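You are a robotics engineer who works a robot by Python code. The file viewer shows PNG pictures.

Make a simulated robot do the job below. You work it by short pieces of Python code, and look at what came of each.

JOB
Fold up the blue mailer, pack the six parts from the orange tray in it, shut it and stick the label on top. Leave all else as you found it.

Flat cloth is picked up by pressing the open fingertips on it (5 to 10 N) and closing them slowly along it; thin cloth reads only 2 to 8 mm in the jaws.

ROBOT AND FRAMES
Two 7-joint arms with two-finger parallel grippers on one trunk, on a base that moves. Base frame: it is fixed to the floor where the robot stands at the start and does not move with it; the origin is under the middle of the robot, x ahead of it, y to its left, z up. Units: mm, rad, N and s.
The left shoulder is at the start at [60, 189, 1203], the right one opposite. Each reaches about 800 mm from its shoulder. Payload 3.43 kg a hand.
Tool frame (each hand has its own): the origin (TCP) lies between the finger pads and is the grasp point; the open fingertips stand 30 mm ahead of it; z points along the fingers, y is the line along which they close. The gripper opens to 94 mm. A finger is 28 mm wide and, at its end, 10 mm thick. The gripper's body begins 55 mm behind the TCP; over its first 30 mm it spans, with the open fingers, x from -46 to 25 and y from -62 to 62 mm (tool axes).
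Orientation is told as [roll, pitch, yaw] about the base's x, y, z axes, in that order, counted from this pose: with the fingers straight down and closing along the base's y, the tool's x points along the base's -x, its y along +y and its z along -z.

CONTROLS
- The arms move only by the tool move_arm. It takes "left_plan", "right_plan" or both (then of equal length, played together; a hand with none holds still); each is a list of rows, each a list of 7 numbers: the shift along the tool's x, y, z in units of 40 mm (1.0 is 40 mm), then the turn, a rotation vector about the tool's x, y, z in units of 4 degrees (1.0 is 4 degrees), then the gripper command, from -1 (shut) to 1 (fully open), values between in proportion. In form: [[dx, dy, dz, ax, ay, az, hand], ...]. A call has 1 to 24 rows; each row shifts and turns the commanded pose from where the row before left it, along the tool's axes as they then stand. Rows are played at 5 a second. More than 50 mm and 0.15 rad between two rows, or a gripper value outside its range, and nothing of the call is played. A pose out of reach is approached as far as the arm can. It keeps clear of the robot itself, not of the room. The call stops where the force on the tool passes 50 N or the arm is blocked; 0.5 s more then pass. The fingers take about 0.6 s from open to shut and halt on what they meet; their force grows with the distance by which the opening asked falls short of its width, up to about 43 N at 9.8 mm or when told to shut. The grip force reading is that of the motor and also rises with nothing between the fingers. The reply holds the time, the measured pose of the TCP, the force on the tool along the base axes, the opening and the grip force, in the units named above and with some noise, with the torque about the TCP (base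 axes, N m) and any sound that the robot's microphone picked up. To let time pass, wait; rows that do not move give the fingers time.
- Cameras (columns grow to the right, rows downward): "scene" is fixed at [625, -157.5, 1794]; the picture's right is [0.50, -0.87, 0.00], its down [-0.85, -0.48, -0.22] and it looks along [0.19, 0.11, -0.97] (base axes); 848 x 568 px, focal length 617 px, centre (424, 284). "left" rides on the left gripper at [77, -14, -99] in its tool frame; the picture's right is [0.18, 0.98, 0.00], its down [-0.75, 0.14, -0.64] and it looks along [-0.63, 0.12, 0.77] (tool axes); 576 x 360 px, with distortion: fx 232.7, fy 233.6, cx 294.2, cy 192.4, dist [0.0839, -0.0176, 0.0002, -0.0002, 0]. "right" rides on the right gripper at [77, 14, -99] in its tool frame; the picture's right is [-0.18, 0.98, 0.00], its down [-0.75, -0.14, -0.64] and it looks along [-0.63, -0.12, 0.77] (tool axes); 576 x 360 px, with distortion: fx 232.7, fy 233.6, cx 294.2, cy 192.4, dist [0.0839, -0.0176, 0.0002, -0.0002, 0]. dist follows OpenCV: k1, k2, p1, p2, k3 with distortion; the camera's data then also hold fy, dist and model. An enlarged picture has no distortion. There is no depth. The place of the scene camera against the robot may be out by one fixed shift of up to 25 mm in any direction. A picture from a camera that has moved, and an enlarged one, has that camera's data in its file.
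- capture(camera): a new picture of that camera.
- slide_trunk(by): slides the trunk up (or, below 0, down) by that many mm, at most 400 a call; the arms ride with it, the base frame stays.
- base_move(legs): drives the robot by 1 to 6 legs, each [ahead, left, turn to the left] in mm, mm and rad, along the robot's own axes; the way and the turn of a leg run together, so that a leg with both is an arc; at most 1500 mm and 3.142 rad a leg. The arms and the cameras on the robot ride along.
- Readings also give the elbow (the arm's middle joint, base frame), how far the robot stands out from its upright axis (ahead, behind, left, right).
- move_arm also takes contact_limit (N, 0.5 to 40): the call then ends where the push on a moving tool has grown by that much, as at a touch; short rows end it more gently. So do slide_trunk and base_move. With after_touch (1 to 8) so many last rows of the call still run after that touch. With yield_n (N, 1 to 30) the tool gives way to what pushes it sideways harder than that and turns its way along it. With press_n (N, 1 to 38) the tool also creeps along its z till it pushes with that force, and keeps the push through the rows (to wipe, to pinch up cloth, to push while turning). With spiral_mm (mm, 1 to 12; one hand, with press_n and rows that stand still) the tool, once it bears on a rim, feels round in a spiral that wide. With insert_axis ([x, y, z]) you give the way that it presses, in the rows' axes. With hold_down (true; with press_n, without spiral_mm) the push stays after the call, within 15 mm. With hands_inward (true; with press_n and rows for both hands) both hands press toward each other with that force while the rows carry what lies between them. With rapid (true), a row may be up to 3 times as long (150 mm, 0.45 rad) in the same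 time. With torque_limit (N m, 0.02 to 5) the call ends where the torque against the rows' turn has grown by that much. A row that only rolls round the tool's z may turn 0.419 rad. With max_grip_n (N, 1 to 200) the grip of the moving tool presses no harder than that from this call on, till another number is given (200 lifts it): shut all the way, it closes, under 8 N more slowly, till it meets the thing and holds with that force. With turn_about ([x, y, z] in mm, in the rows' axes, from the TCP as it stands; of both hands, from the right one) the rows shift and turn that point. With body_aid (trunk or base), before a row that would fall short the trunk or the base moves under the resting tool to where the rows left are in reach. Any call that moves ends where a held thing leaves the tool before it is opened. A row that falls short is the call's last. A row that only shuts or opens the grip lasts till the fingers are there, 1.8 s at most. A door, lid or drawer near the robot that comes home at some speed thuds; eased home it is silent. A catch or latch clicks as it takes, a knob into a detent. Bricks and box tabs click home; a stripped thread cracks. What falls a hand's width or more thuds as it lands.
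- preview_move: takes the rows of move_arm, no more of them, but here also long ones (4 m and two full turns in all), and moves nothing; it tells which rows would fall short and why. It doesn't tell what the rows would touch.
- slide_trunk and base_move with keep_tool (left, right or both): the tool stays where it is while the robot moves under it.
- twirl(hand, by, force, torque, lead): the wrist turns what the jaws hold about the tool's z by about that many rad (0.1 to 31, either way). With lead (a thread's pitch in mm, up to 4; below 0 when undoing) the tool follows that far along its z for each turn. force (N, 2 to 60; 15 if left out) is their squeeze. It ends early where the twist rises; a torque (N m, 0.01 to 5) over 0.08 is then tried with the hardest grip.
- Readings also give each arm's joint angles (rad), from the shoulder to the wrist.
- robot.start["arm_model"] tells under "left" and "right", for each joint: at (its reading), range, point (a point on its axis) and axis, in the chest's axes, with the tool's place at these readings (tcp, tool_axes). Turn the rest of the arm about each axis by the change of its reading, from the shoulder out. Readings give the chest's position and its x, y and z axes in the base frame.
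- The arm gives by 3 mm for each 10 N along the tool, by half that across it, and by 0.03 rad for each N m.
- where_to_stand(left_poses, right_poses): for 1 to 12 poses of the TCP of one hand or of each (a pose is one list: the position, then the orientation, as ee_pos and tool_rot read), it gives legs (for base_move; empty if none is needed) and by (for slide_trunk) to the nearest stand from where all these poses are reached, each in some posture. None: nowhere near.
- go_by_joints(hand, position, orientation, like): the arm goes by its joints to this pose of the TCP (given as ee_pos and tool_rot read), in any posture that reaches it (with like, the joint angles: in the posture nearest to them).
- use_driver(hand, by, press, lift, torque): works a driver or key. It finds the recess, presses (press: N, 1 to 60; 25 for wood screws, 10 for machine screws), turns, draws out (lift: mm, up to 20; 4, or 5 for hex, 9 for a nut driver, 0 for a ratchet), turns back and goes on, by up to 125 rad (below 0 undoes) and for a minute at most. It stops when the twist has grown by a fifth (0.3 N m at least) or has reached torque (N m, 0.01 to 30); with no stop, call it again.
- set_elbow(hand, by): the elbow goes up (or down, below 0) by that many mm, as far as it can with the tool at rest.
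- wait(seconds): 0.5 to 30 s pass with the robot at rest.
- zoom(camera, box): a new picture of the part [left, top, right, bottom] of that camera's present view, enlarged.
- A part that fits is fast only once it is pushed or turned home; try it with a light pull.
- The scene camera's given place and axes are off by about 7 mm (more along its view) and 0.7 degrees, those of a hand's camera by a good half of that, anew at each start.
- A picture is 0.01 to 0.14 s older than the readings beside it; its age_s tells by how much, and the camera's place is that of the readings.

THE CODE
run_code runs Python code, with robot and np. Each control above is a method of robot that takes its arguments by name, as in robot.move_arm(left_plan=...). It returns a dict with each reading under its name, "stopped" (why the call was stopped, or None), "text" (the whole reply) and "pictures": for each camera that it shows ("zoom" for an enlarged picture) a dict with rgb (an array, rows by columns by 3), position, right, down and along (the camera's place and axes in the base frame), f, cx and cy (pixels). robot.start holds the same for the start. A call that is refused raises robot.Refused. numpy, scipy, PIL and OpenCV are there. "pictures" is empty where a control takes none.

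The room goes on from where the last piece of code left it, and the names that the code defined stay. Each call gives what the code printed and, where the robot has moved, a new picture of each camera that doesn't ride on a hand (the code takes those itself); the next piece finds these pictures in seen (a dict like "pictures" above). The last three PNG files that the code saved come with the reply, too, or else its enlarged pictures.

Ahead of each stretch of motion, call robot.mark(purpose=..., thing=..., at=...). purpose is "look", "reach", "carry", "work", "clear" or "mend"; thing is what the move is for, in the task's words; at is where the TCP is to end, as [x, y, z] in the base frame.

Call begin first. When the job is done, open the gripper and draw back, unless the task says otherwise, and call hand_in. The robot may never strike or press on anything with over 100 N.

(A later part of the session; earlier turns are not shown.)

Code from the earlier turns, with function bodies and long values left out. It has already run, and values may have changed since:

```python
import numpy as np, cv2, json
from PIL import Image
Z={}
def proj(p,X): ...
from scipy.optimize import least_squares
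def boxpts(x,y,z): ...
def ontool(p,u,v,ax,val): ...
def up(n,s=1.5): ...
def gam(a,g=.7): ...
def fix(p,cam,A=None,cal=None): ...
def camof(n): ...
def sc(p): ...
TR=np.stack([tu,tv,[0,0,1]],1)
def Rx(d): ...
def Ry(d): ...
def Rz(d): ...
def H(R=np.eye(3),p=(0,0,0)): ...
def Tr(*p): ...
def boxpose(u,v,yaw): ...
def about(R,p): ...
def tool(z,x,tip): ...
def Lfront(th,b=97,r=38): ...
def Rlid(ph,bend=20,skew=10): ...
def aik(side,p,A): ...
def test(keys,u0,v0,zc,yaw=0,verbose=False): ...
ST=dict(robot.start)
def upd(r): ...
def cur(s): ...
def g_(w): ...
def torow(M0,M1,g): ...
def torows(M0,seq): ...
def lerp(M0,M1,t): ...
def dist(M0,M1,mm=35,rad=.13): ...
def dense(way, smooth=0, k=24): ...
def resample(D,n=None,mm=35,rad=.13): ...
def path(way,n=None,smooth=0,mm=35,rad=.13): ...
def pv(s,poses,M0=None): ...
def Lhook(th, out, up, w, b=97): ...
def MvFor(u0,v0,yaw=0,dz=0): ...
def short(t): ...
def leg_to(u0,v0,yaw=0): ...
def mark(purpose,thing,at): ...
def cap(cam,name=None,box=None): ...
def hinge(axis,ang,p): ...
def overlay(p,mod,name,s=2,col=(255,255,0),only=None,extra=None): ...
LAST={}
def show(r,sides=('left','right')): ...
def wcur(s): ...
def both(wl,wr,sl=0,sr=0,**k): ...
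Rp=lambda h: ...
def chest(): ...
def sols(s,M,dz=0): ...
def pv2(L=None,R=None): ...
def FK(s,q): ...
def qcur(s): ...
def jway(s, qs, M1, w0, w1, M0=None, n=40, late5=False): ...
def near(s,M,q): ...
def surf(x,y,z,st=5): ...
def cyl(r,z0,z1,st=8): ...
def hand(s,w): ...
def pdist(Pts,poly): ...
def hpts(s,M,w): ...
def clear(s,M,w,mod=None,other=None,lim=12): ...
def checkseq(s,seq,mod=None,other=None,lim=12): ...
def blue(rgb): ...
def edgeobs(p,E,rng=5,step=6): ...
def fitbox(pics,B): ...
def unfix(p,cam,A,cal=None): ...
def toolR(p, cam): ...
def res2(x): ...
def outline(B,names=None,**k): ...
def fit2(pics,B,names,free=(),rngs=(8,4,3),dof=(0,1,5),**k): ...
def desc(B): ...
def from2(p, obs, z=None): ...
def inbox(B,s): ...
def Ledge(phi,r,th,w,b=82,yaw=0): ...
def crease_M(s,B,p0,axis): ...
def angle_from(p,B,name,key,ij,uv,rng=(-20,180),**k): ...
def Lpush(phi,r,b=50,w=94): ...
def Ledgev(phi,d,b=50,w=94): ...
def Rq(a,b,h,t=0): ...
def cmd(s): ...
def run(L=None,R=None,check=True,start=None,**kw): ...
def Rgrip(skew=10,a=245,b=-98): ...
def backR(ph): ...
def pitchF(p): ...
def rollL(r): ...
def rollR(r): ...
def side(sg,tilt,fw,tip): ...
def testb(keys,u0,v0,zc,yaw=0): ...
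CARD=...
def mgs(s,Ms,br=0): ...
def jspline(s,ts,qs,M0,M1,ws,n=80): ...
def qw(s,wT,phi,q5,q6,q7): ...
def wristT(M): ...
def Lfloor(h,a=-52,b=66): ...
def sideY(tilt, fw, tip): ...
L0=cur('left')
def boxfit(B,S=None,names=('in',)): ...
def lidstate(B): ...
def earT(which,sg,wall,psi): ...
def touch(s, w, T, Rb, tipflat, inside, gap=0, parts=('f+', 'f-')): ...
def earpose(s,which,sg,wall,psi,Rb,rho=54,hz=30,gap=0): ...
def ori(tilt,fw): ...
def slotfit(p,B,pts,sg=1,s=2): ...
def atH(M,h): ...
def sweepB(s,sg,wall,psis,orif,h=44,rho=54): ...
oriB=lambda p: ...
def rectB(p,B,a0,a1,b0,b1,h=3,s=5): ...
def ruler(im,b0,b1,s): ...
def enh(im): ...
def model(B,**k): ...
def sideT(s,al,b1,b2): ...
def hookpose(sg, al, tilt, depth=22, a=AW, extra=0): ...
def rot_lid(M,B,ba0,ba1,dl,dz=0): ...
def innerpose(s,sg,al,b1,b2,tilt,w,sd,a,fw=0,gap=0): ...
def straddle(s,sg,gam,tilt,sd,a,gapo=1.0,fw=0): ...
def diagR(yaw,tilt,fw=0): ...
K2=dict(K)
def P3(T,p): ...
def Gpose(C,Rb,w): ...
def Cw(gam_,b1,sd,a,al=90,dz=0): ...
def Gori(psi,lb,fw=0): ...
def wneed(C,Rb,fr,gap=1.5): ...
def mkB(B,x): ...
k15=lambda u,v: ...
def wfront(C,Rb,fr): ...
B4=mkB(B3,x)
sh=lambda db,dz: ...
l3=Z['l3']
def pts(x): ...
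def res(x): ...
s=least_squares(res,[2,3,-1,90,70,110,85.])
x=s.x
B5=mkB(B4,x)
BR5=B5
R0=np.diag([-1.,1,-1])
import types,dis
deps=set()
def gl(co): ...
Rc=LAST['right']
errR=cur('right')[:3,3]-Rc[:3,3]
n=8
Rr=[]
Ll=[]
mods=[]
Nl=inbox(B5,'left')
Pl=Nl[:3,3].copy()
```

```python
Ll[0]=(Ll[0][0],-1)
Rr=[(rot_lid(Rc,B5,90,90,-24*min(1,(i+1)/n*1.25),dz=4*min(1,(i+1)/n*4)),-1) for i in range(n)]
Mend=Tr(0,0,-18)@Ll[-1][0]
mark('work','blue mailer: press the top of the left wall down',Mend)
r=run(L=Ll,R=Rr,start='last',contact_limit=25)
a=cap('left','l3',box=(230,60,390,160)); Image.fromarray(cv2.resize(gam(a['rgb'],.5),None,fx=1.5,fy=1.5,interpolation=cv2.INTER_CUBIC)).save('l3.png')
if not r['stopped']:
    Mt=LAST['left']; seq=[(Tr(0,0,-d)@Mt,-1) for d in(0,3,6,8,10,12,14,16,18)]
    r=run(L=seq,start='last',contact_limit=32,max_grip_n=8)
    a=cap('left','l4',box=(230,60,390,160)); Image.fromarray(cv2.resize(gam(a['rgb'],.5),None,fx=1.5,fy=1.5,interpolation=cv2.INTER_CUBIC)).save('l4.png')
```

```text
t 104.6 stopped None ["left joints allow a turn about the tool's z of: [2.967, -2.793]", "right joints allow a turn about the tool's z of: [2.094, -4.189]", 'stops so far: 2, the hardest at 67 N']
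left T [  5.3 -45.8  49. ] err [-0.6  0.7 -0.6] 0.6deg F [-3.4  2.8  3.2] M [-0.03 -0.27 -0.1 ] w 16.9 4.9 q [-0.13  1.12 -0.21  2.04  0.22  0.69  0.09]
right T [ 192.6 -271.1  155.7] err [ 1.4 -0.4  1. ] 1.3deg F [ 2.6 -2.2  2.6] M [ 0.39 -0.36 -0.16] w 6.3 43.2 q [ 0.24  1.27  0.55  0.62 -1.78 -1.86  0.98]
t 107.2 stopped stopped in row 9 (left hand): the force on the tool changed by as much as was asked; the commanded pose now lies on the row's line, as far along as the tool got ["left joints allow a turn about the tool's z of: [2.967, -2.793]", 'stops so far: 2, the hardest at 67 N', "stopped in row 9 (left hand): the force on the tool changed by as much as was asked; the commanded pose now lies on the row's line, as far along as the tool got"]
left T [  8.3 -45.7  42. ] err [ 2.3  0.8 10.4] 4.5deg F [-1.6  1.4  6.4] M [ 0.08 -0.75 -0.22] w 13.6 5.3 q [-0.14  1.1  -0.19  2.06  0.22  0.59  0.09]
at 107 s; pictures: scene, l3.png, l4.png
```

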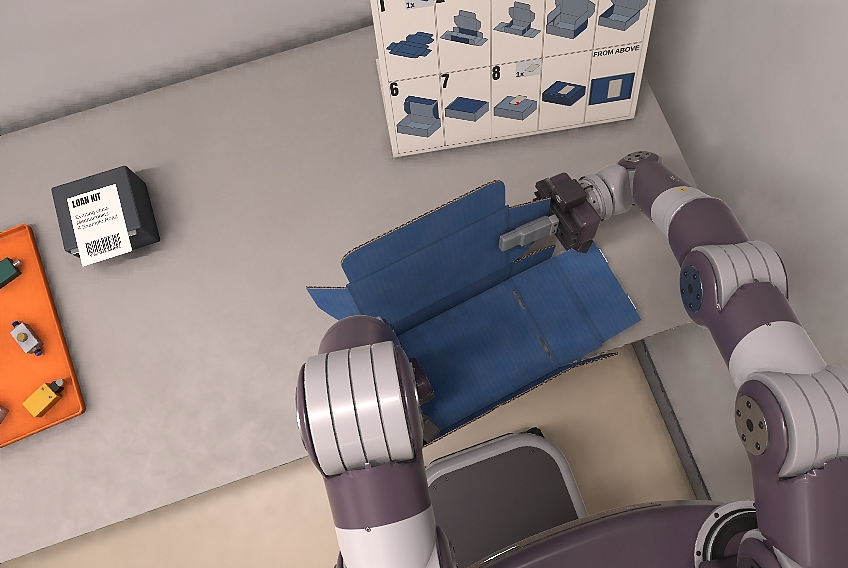

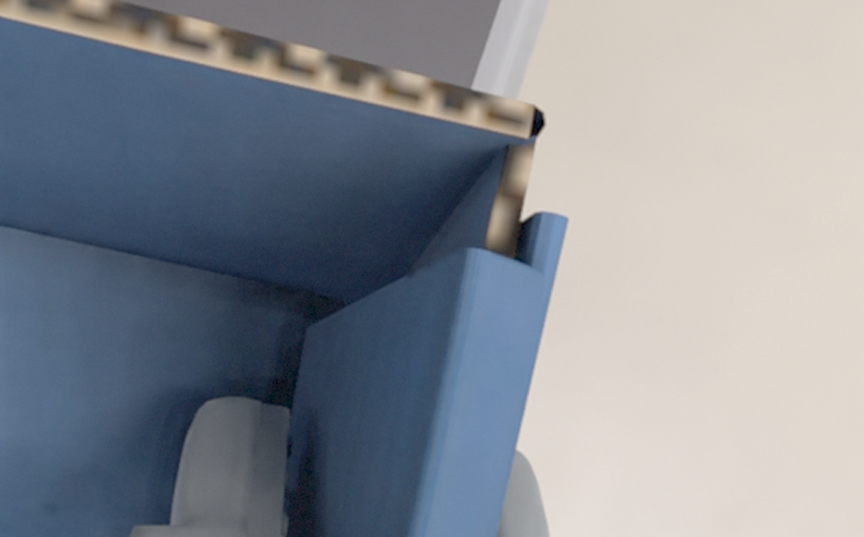

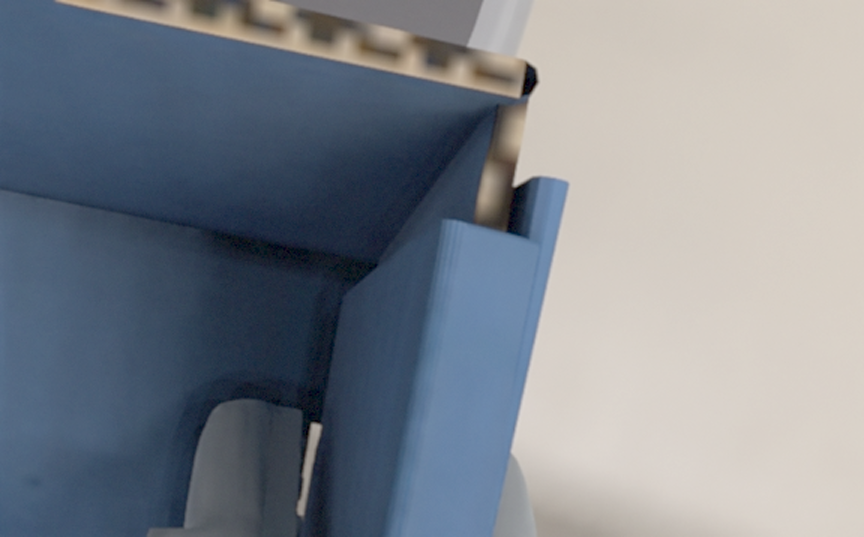

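```python
l4=Z['l4']; s1=cap('scene','s1',box=(380,220,620,380))
def pts(x):
    B=mkB(B5,x); al,b1,b2,fr=x[3:]; O,Sp,I=sideT(1,al,b1,b2); F=hinge('y',fr,(-82.5,0))
    return [(l4,P3(B@O,(-82.7,198.6,0)),k15(568,182)),(l4,P3(B@Sp,(-78.5,205.6,0)),k15(461,221)),(l4,P3(B@Sp,(-78.5,198.6,0)),k15(530,239)),(l4,P3(B@I,(-78.5,205.6,0)),k15(441,223)),(l4,P3(B@I,(-75,276.2,0)),k15(344,295)),
      (l4,P3(B@F,(-153.7,122.5,3)),k15(521,98)),(l4,P3(B@F,(-153.7,122.5,0)),k15(526,61)),(l4,P3(B,(-60,116.8,3)),k15(311,422))]
def res(x):
    r=[]
    for p,X,uv in pts(x):
        d=(X-p['position'])@p['along']; r+=list((proj(p,X)[0]-uv)*d/p['f'])
    B=mkB(B5,x); F=hinge('y',x[6],(-82.5,0)); A_,B_=proj(l4,[P3(B@F,(-153.7,122.5,3)),P3(B@F,(-153.7,90,3))]); sl=np.degrees(np.arctan2(*(A_-B_)[::-1]))
    A_,B_=proj(l4,[P3(B,(-81,121,3)),P3(B,(-81,70,3))]); nn=np.array([-(B_-A_)[1],(B_-A_)[0]]);nn/=np.linalg.norm(nn)
    return np.r_[r,(sl-np.degrees(np.arctan2(98-3,521-58)))*.5,(np.array(k15(0,190))-A_)@nn*.2,(np.array(k15(215,233))-A_)@nn*.2]
s=least_squares(res,[0,0,0,90,70,110,85.]); print(s.x.round(1),s.fun.round(1)); x=s.x
B6=mkB(B5,x); print(desc(B6)); print('tab tip',P3(sideT(1,*x[3:6])[2],(-43,279.2,1.5)).round(1)); Nl=inbox(B6,'left'); print(Nl.round(2))
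for nm,pt in(('palm edge',(-25,0,-55)),('bracket',(-46,0,-70)),('tip',(-14,-6,30))): print(nm,P3(Nl,pt).round(1))
K2.update(outL=x[3],spL=x[4],inL=x[5],front=x[6]); overlay(dict(l4,rgb=gam(l4['rgb'],.5)),model(B6,**K2),'o1',only=('front','outL','spL','inL','slotL','earFL')); print(lidstate(B6))
print(P3(earT('F',1,x[6],90),(-148.5,175,1.5))); print((np.array(ST['right_force'])@TR).round(1)); print([k for k in ST if 'sound' in k or 'hear' in k])
```

```text
[ -2.8  -1.2  -0.8  90.7  57.3 122.1  84.8] [-0.5 -0.1  0.4 -0.   0.8  0.2 -0.7 -0.5 -0.2  0.9 -0.4  0.3 -0.2 -0.4  0.5  0.4 -0.  -0.2 -0.6]
(array([  65.3, -161.9,    0. ]), array([0. , 0. , 9.1]))
tab tip [-43.  119.    4.5]
[[ -0.91  -0.    -0.42 -37.96]
 [ -0.     1.     0.   123.71]
 [  0.42   0.    -0.91  41.97]
 [  0.     0.     0.     1.  ]]
palm edge [  7.6 123.7  81.6]
bracket [ 32.9 123.7  86.6]
tip [-37.7 117.8   8.9]
back 86.6 len 71.7 lid 74.2 yaw -1.2
(np.float64(86.64073465562201), np.float64(-12.406521076714753))
[-36.15  122.5    71.955]
[ 2.7 -0.2 -0.1]
[]
at 107 s; pictures: s1.png, o1.png
```

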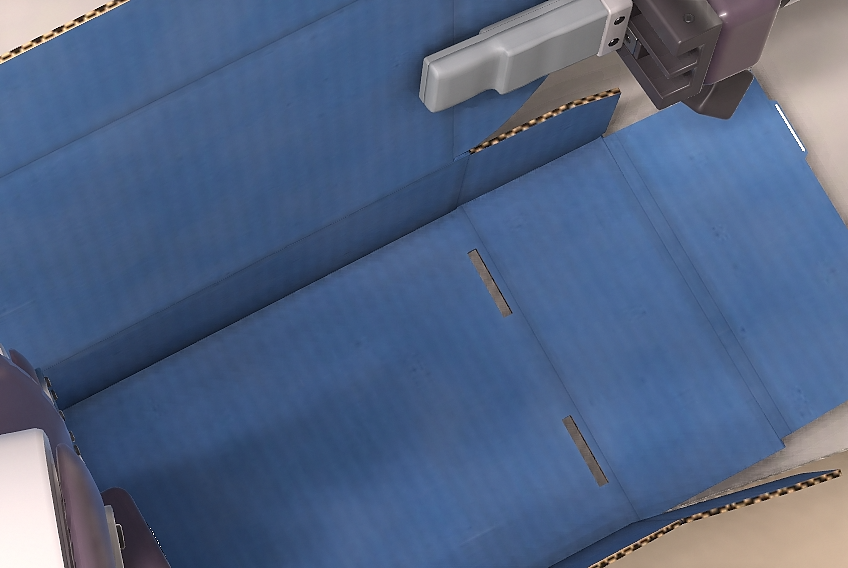

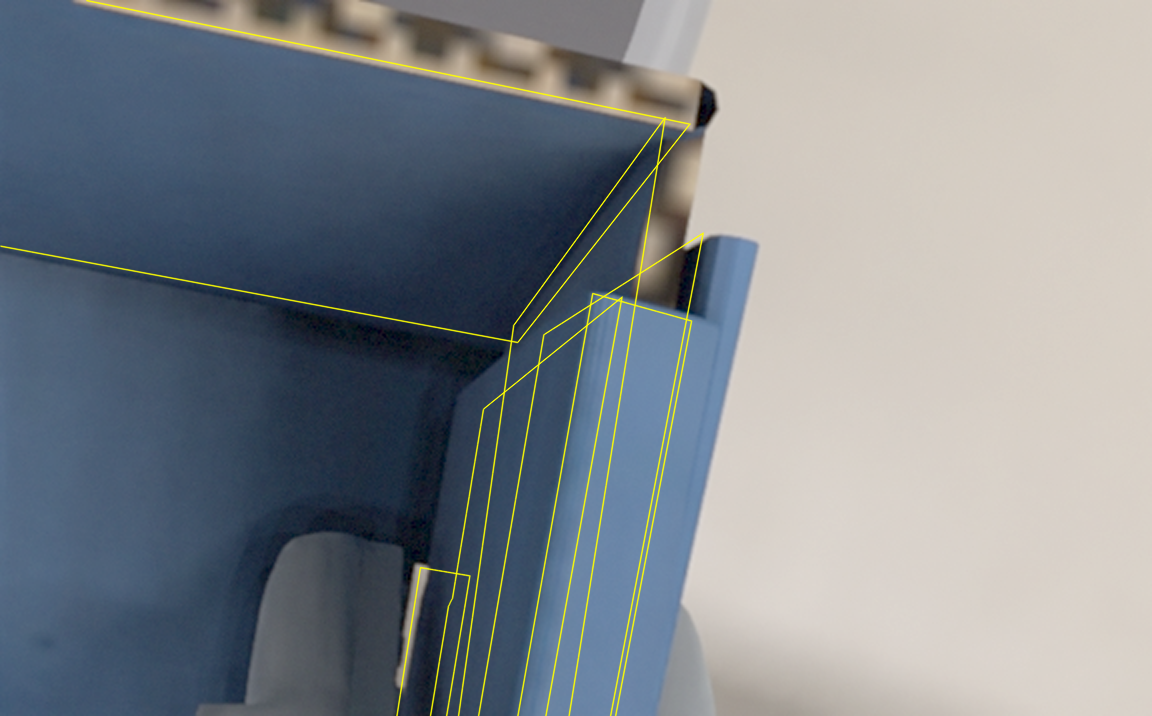

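```python
Mc=cur('left').copy(); Nl=inbox(B6,'left')
def pressrow(d,rot): return B6@Tr(0,0,-d)@about(Ry(rot),Nl[:3,3])@Nl
print(P3(np.linalg.inv(B6)@pressrow(0,5),(-46,0,-62.7)),P3(Nl,(-46,0,-62.7)))
seq=[(pressrow(d,ro),-1) for d,ro in[(0,1.5),(2,3),(4,4),(6,5),(8,6),(9.5,6.5)]]
mark('work','blue mailer: press the left tabs into their slots',seq[-1][0])
LAST['left']=Mc
r=run(L=seq,start='last',max_grip_n=6)
a=cap('left','l4',box=(230,60,390,160)); Image.fromarray(cv2.resize(gam(a['rgb'],.5),None,fx=1.5,fy=1.5,interpolation=cv2.INTER_CUBIC)).save('l4.png')
Nl2=inbox(B6,'left')
for nm,pt in(('palm edge',(-25,0,-55)),('bracket',(-46,0,-62.7)),('tip',(-14,-6,30))): print(nm,P3(Nl2,pt).round(1))
```

```text
[ 32.961 123.731  73.863] [ 29.912 123.731  79.924]
t 108.6 stopped None ["left joints allow a turn about the tool's z of: [2.967, -2.793]", 'stops so far: 2, the hardest at 67 N']
left T [  7.1 -48.   41.3] err [-1.2 -2.3  8.8] 3.8deg F [-12.7   2.4  38.6] M [ 0.47 -2.71 -0.25] w 14.1 6.3 q [-0.13  1.13 -0.19  2.01  0.21  0.66  0.08]
palm edge [  7.9 121.7  78.7]
bracket [ 30.1 121.7  75.9]
tip [-40.8 115.6   8.2]
at 109 s; pictures: scene, l4.png
```

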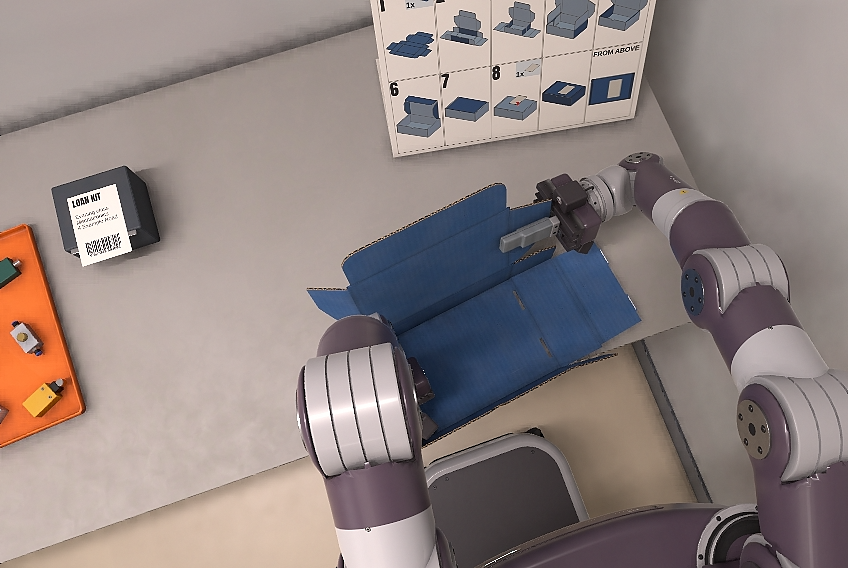

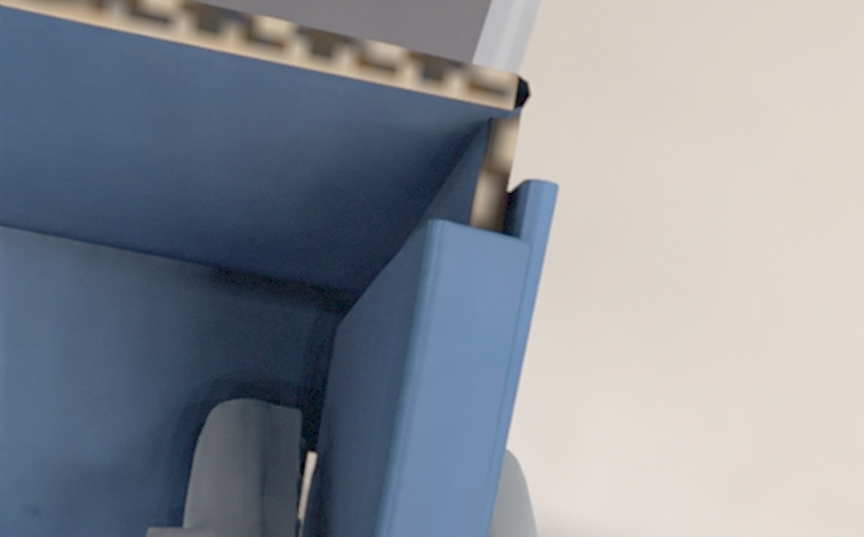

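```python
l4=Z['l4']
a=cap('left','l5',box=(262,120,326,160)); Image.fromarray(cv2.resize(gam(a['rgb'],.45),None,fx=1.5,fy=1.5,interpolation=cv2.INTER_CUBIC)).save('l5.png')
def pts(x):
    B=mkB(B6,x); al,b1,b2,fr=x[3:]; O,Sp,I=sideT(1,al,b1,b2); F=hinge('y',fr,(-82.5,0))
    return [(l4,P3(B@O,(-82.7,198.6,0)),k15(558,184)),(l4,P3(B@Sp,(-78.5,205.6,0)),k15(444,220)),(l4,P3(B@Sp,(-78.5,198.6,0)),k15(520,238)),(l4,P3(B@I,(-78.5,205.6,0)),k15(426,224)),(l4,P3(B@I,(-75,276.2,0)),k15(337,324)),
      (l4,P3(B@F,(-153.7,122.5,3)),k15(514,109)),(l4,P3(B@F,(-153.7,122.5,0)),k15(520,73)),(l4,P3(B,(-60,116.8,3)),k15(307,452))]
def res(x):
    r=[]
    for p,X,uv in pts(x):
        d=(X-p['position'])@p['along']; r+=list((proj(p,X)[0]-uv)*d/p['f'])
    B=mkB(B6,x); F=hinge('y',x[6],(-82.5,0)); A_,B_=proj(l4,[P3(B@F,(-153.7,122.5,3)),P3(B@F,(-153.7,90,3))]); sl=np.degrees(np.arctan2(*(A_-B_)[::-1]))
    A_,B_=proj(l4,[P3(B,(-81,121,3)),P3(B,(-81,70,3))]); nn=np.array([-(B_-A_)[1],(B_-A_)[0]]);nn/=np.linalg.norm(nn)
    return np.r_[r,(sl-np.degrees(np.arctan2(109-5,514-0)))*.5,(np.array(k15(0,226))-A_)@nn*.2,(np.array(k15(205,265))-A_)@nn*.2]
s=least_squares(res,[0,0,0,90,70,110,85.]); print(s.x.round(1),s.fun.round(1)); x=s.x
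B7=mkB(B6,x); print(desc(B7)); print('tab tip',P3(sideT(1,*x[3:6])[2],(-43,279.2,1.5)).round(1))
K2.update(outL=x[3],spL=x[4],inL=x[5],front=x[6]); overlay(dict(l4,rgb=gam(l4['rgb'],.5)),model(B7,off=-1.5,**K2),'o1',only=('front','outL','spL','inL','slotL')); print(lidstate(B7))
print(r['text'][-700:])
s1=cap('scene','s1',box=(300,250,480,370))
```

```text
[ -0.8   1.9   0.2  90.9  65.1 114.4  84.9] [-0.5  0.1  0.4  0.1  0.8  0.4 -0.7 -0.4 -0.2  0.9 -0.4  0.2 -0.3 -0.4  0.7  0.1 -0.2 -0.3 -0.7]
(array([  64.2, -160.1,    0. ]), array([0. , 0. , 9.2]))
tab tip [-43.  118.7   3.6]
back 87.5 len 71.8 lid 74.5 yaw -1.4
(np.float64(87.45840965774659), np.float64(-12.94321820045711))
]
left_elbow: [620.5, -115.9, 1301.5]
right_ee_pos: [928.6, -151.5, 977.5]
right_tool_rot: [1.895, -1.288, 0.648]
right_force: [2.1, 2.3, -1.5]
right_ft_torque: [0.32, -0.28, -0.04]
right_gripper_width: 6.6
right_grasp_force: 43.7
right_joint angles: [0.234, 1.281, 0.545, 0.604, -1.773, -1.857, 0.969]
right_elbow: [932.3, -385.0, 1141.5]
left joints allow a turn about the tool's z of: [2.967, -2.793]
trunk travel left (down, up): [-741.0, 249.0]
robot x, y, heading: [508.3, -482.5, 0.852]
stands out: [599.0, 261.0, 263.0, 347.0]
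chest position: [508.1, -482.8, 1168.6]
chest axes: [[0.6553, 0.7554, 0.0017], [-0.7554, 0.6552, 0.001], [-0.0004, -0.002, 1.0]]
stops so far: 2, the hardest at 67 N
at 109 s; pictures: l5.png, o1.png, s1.png
```

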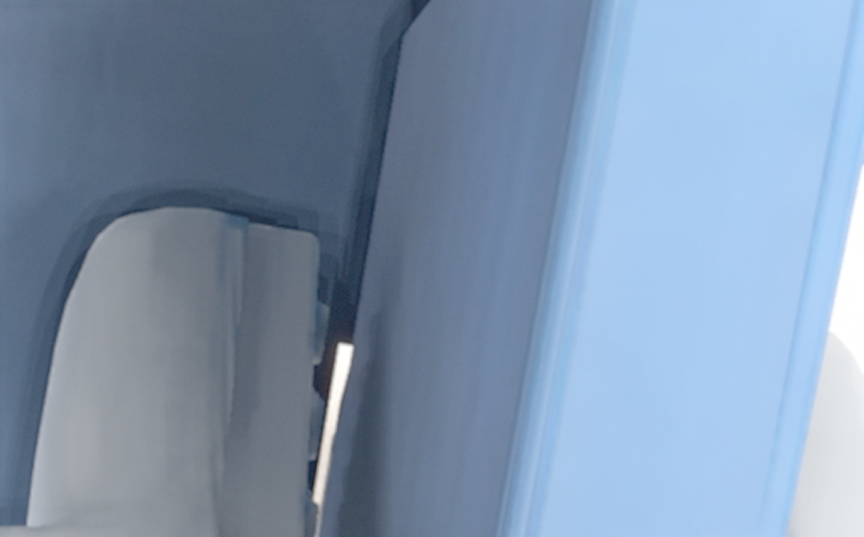

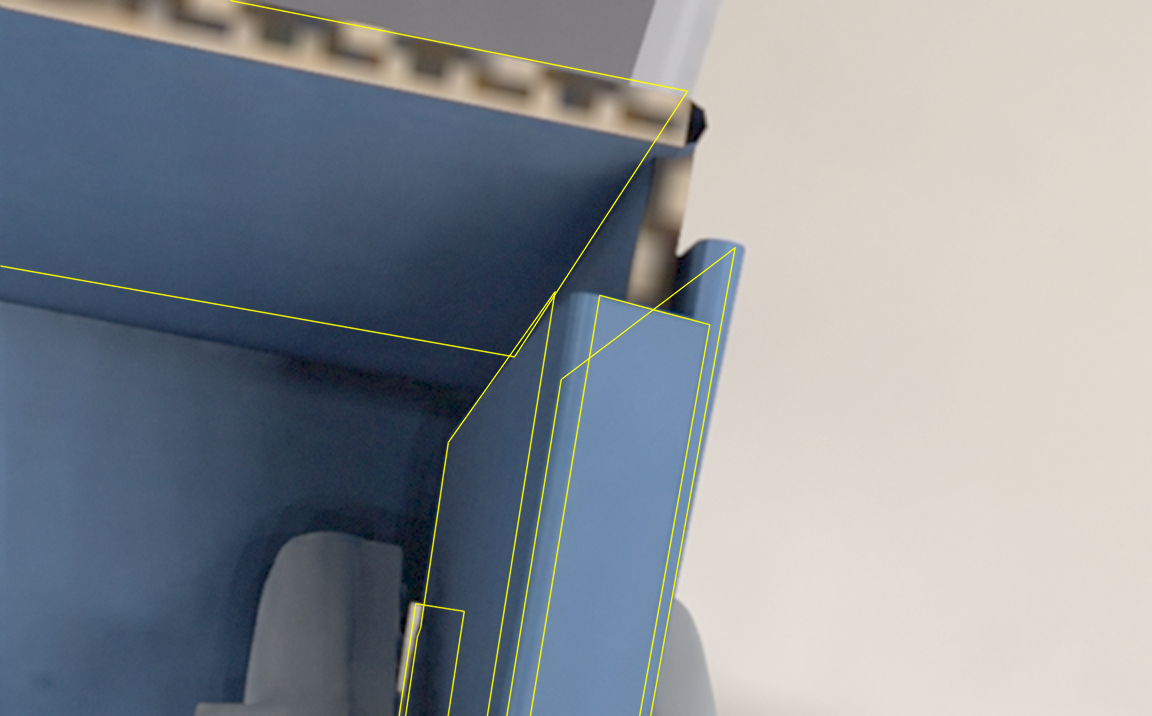

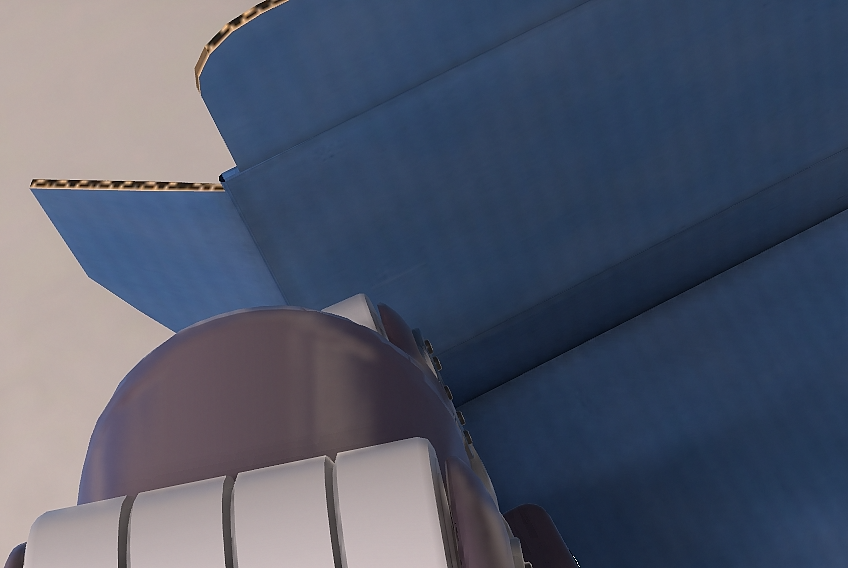

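```python
r=upd(robot.wait(seconds=2)); show(r)
Nl2=inbox(B6,'left')
for nm,pt in(('bracket',(-46,0,-62.7)),('tip',(-14,-6,30))): print(nm,P3(Nl2,pt).round(1))
pr=cap('right','r0'); pl=cap('left','l0')
```

```text
t 111.3 stopped None ['stops so far: 2, the hardest at 67 N']
left T [  7.4 -48.   41. ] err [-0.9 -2.3  8.5] 3.8deg F [-11.4   3.   35.5] M [ 0.48 -2.9  -0.18] w 14.1 6.5 q [-0.13  1.13 -0.19  2.01  0.21  0.66  0.08]
right T [ 191.1 -271.3  157.2] err [-0.1 -0.7  2.5] 2.4deg F [ 2.   0.3 -0.8] M [-0.03 -0.37 -0.08] w 6.4 43.2 q [ 0.23  1.28  0.55  0.61 -1.78 -1.86  0.97]
bracket [ 30.4 121.5  75.6]
tip [-40.6 115.6   7.9]
at 111 s; pictures: scene, r0.png, l0.png
```

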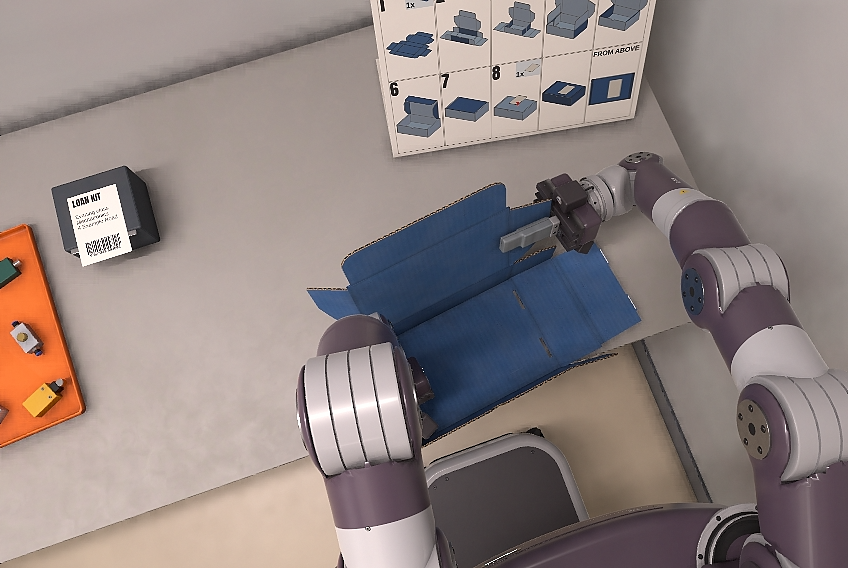

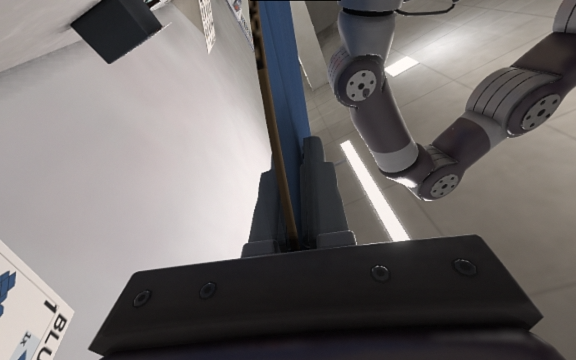

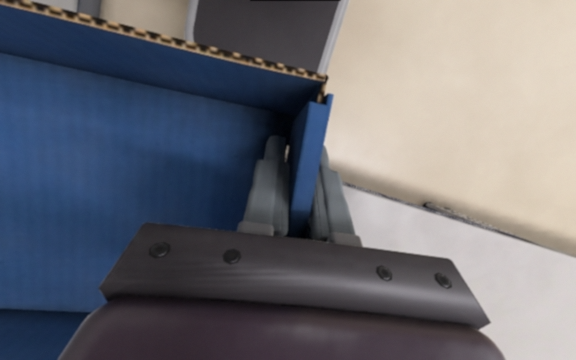

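```python
Lc=LAST['left']; Bi=np.linalg.inv(B7)
seq=[(B7@Tr(-2*t,0,-1.0*t)@about(Rx(3.2*t),(0,122,76))@Bi@Lc,-1) for t in(.33,.66,1,1,1)]
print(P3(Bi@Lc,(0,0,30)).round(1),P3(Bi@seq[-1][0],(0,0,30)).round(1))
mark('work','blue mailer: press the left inner wall out against the ears',seq[-1][0])
r=run(L=seq,start='last',max_grip_n=14)
a=cap('left','l5',box=(262,120,326,160)); Image.fromarray(cv2.resize(gam(a['rgb'],.45),None,fx=1.5,fy=1.5,interpolation=cv2.INTER_CUBIC)).save('l5.png')
a=cap('left','l4',box=(230,60,390,160)); Image.fromarray(cv2.resize(gam(a['rgb'],.5),None,fx=1.5,fy=1.5,interpolation=cv2.INTER_CUBIC)).save('l4.png')
Nl2=inbox(B7,'left'); print(Nl2.round(3))
for nm,pt in(('bracket',(-46,0,-62.7)),('tip',(-14,-6,30))): print(nm,P3(Nl2,pt).round(1))
```

```text
[-52.2 122.    6.8] [-54.2 125.8   5.9]
t 112.4 stopped None ["left joints allow a turn about the tool's z of: [3.142, -2.793]", 'stops so far: 2, the hardest at 67 N']
left T [  7.2 -45.4  40.9] err [ 1.3 -1.7  9.3] 4.0deg F [-9.1 -1.6 39. ] M [-0.21 -3.3  -0.05] w 14.7 13.6 q [-0.14  1.14 -0.19  2.    0.17  0.67  0.15]
[[ -0.889   0.002  -0.458 -37.816]
 [ -0.015   0.999   0.033 122.421]
 [  0.457   0.036  -0.889  40.872]
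 [  0.      0.      0.      1.   ]]
bracket [ 31.8 121.   75.5]
tip [-39.1 117.6   7.6]
at 112 s; pictures: scene, l5.png, l4.png
```

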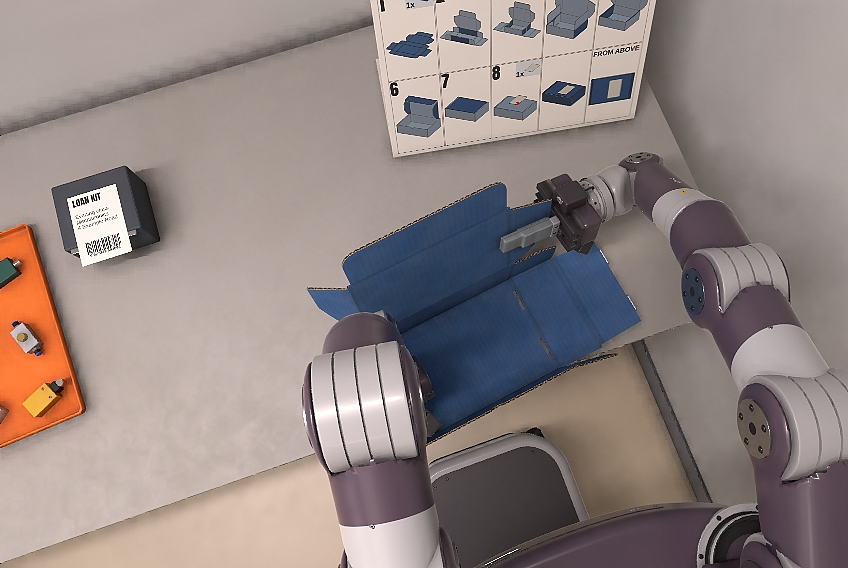

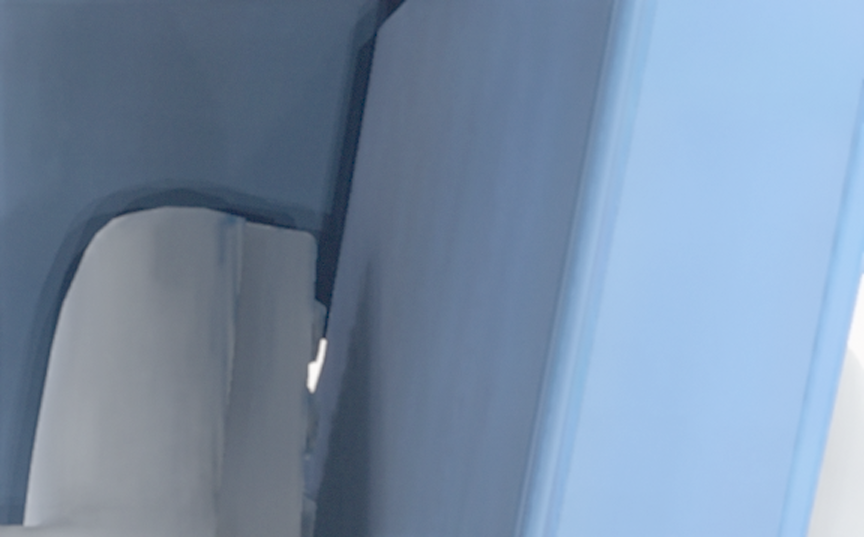

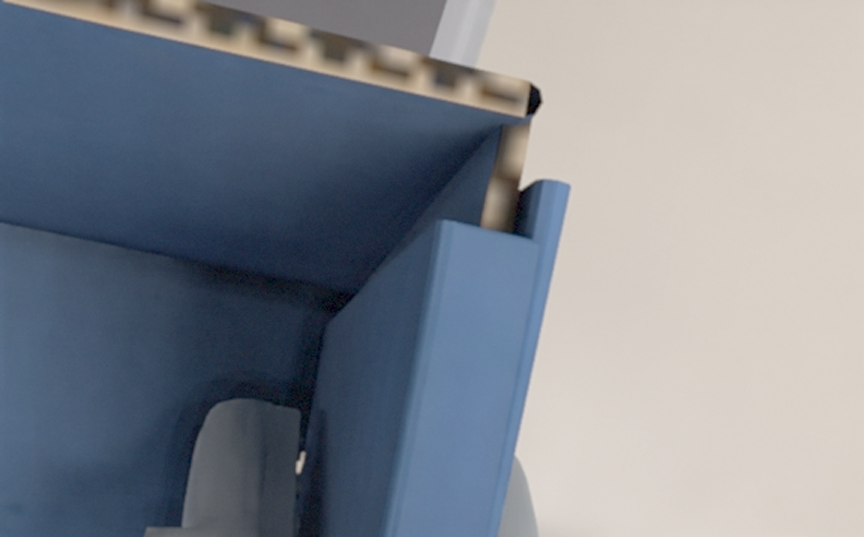

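```python
pa=cap('scene','sa',box=(500,240,640,334)); pb=cap('scene','sb',box=(480,280,620,374))
im=rectB(pa,B7,-20,90,-290,-100,3,6); Image.fromarray(gam(im,.6)).save('ra.png')
prof=im[200:500].mean((0,2)); bs=-100-np.arange(len(prof))/6
from scipy.ndimage import gaussian_filter1d as gf1
d_=prof-gf1(prof,12); idx=[i for i in range(2,len(prof)-2) if d_[i]==d_[max(0,i-10):i+10].min() and d_[i]<-.7]; print([(round(bs[i],1),round(d_[i],1)) for i in idx])
```

```text
[(np.float64(-107.0), np.float64(-1.0)), (np.float64(-119.5), np.float64(-1.4)), (np.float64(-123.3), np.float64(-31.4)), (np.float64(-127.5), np.float64(-5.3)), (np.float64(-142.2), np.float64(-0.9)), (np.float64(-149.8), np.float64(-0.8)), (np.float64(-158.8), np.float64(-1.0)), (np.float64(-165.5), np.float64(-1.2)), (np.float64(-173.5), np.float64(-0.9)), (np.float64(-180.3), np.float64(-1.3)), (np.float64(-189.2), np.float64(-0.9)), (np.float64(-200.5), np.float64(-5.5)), (np.float64(-207.3), np.float64(-5.4)), (np.float64(-216.8), np.float64(-1.2)), (np.float64(-224.3), np.float64(-1.5)), (np.float64(-232.5), np.float64(-1.1)), (np.float64(-239.5), np.float64(-1.1)), (np.float64(-246.7), np.float64(-1.0)), (np.float64(-255.0), np.float64(-1.1)), (np.float64(-263.2), np.float64(-0.8)), (np.float64(-270.5), np.float64(-1.1)), (np.float64(-280.0), np.float64(-22.4)), (np.float64(-282.0), np.float64(-20.5))]
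at 112 s; pictures: sa.png, sb.png, ra.png
```

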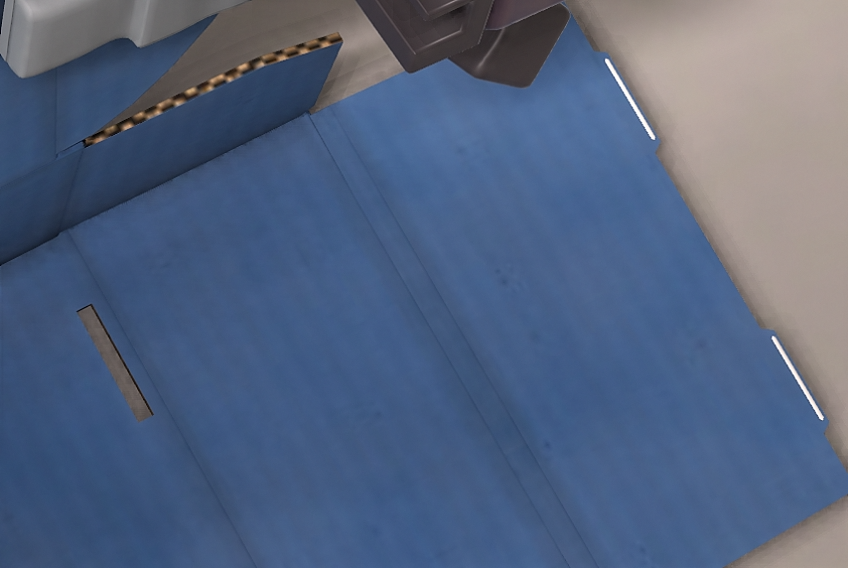

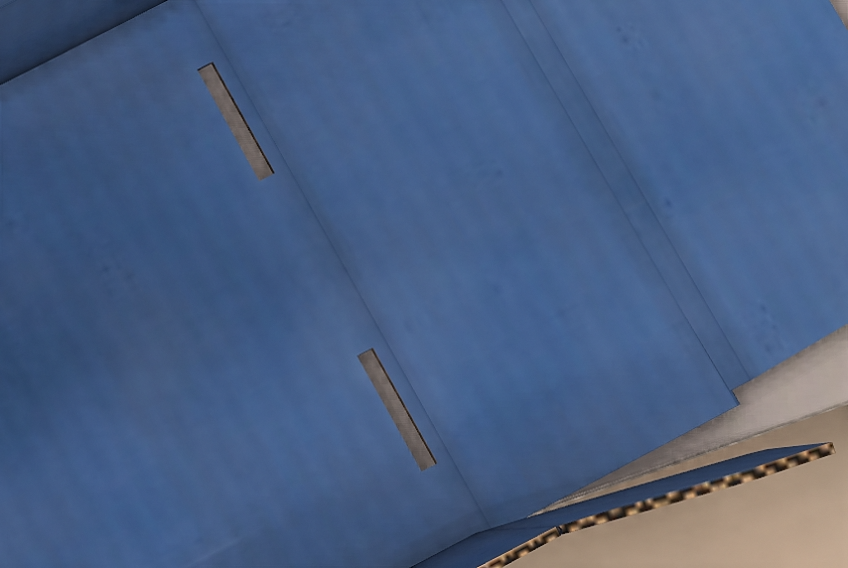

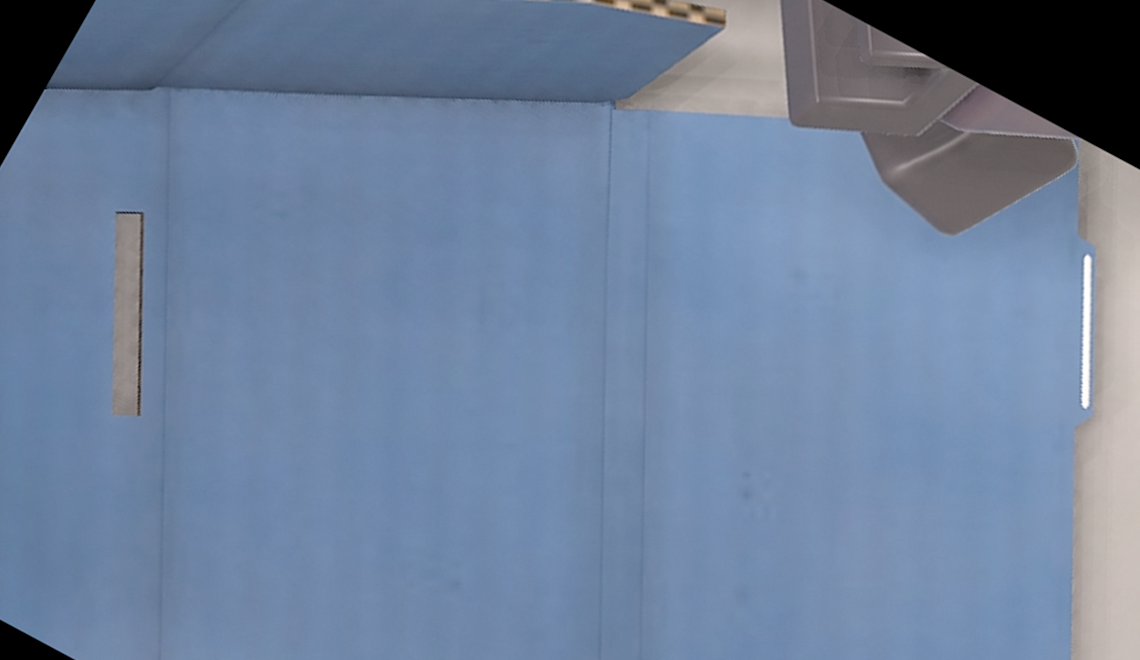

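```python
sa=Z['sa']; sb=Z['sb']
obs=[((85,308),(60,-119.2,3)),((145,418),(26.3,-119.2,3))]
Bs=from2(sb,[((205,66),(60,-119.2,3)),((266,177),(26.3,-119.2,3)),((365,352),(-26.3,-119.2,3)),((429,467),(-60,-119.2,3))]); print(desc(Bs),desc(B7))
for ba in(82,84,86,88,90):
    Kk=hinge('y',-ba,(82.5,0)); print(ba,proj(sa,[P3(Bs@Kk,(154.3,-122.4,3)),P3(Bs@Kk,(154.3,-114.5,3)),P3(Bs@Kk,(136,-199.5,3))]).round(0).tolist())
pc=cap('scene','sc',box=(505,250,535,270))
for ba in(82,84,86,88,90):
    Kk=hinge('y',-ba,(82.5,0)); print(ba,proj(pc,[P3(Bs@Kk,(154.3,-122.4,3)),P3(Bs@Kk,(154.3,-114.5,3))]).round(0).tolist())
print(lidstate(Bs))
```

```text
(array([  60.8, -162. ,    0. ]), array([0. , 0. , 8.3])) (array([  64.2, -160.1,    0. ]), array([0. , 0. , 9.2]))
82 [[76.0, 137.0], [49.0, 150.0], [332.0, 30.0]]
84 [[81.0, 145.0], [54.0, 159.0], [336.0, 36.0]]
86 [[86.0, 153.0], [59.0, 167.0], [340.0, 43.0]]
88 [[91.0, 162.0], [63.0, 176.0], [343.0, 49.0]]
90 [[96.0, 170.0], [68.0, 185.0], [347.0, 55.0]]
82 [[303.0, 325.0], [230.0, 362.0]]
84 [[316.0, 347.0], [243.0, 384.0]]
86 [[329.0, 370.0], [256.0, 407.0]]
88 [[342.0, 392.0], [269.0, 430.0]]
90 [[355.0, 415.0], [282.0, 452.0]]
back 83.3 len 71.9 lid 74.4 yaw -0.5
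(np.float64(83.28500141391333), np.float64(-8.904285734467948))
at 112 s; pictures: sc.png
```

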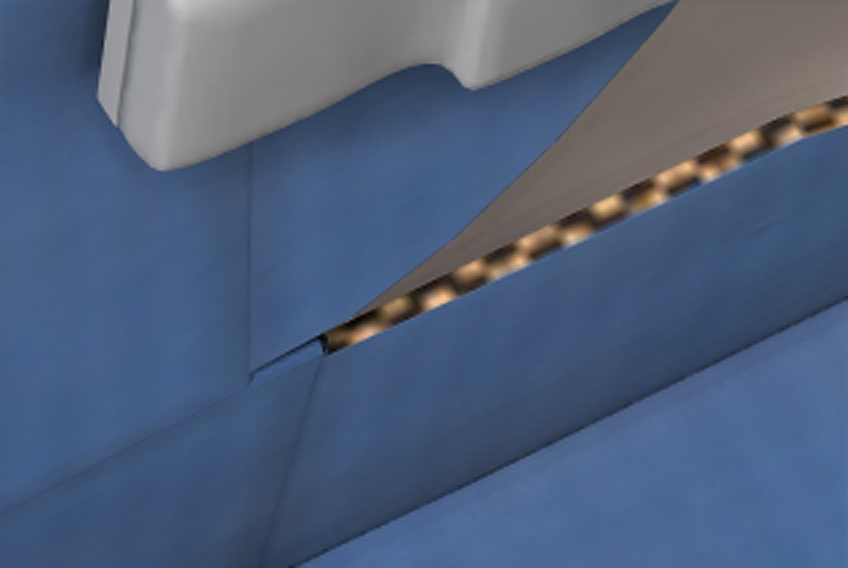

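```python
Rc=LAST['right']
Rr=[(rot_lid(Rc,Bs,84,84+7*t,0,dz=-3.5*min(1,2*t)),-1) for t in(.25,.5,.75,1,1,1)]
mark('work','blue mailer: stand the back wall upright',Rr[-1][0])
r=run(R=Rr,start='last'); show(r,['left'])
Nl2=inbox(B7,'left')
for nm,pt in(('bracket',(-46,0,-62.7)),('tip',(-14,-6,30))): print(nm,P3(Nl2,pt).round(1))
sb=cap('scene','sb',box=(480,280,620,374)); pc=cap('scene','sc',box=(505,250,535,270))
a=cap('left','l4',box=(230,60,390,160)); Image.fromarray(cv2.resize(gam(a['rgb'],.5),None,fx=1.5,fy=1.5,interpolation=cv2.INTER_CUBIC)).save('l4.png')
```

```text
t 113.7 stopped None ["right joints allow a turn about the tool's z of: [2.094, -4.189]", 'stops so far: 2, the hardest at 67 N']
right T [ 186.3 -273.6  157.6] err [ 3.8 -1.7  6. ] 3.6deg F [ 9.6 -0.1  8.9] M [ 0.15 -0.73 -0.16] w 6.6 43.0 q [ 0.24  1.25  0.58  0.63 -1.78 -1.86  0.92]
t 113.7 stopped None ["right joints allow a turn about the tool's z of: [2.094, -4.189]", 'stops so far: 2, the hardest at 67 N']
left T [  6.6 -43.2  40.3] err [0.7 0.4 8.7] 3.8deg F [-10.2   0.4  39.9] M [-0.1  -3.37 -0.32] w 14.8 14.2 q [-0.15  1.14 -0.19  2.    0.16  0.68  0.15]
bracket [ 31.7 122.7  74.7]
tip [-39.4 120.    7. ]
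at 114 s; pictures: scene, sb.png, sc.png, l4.png
```

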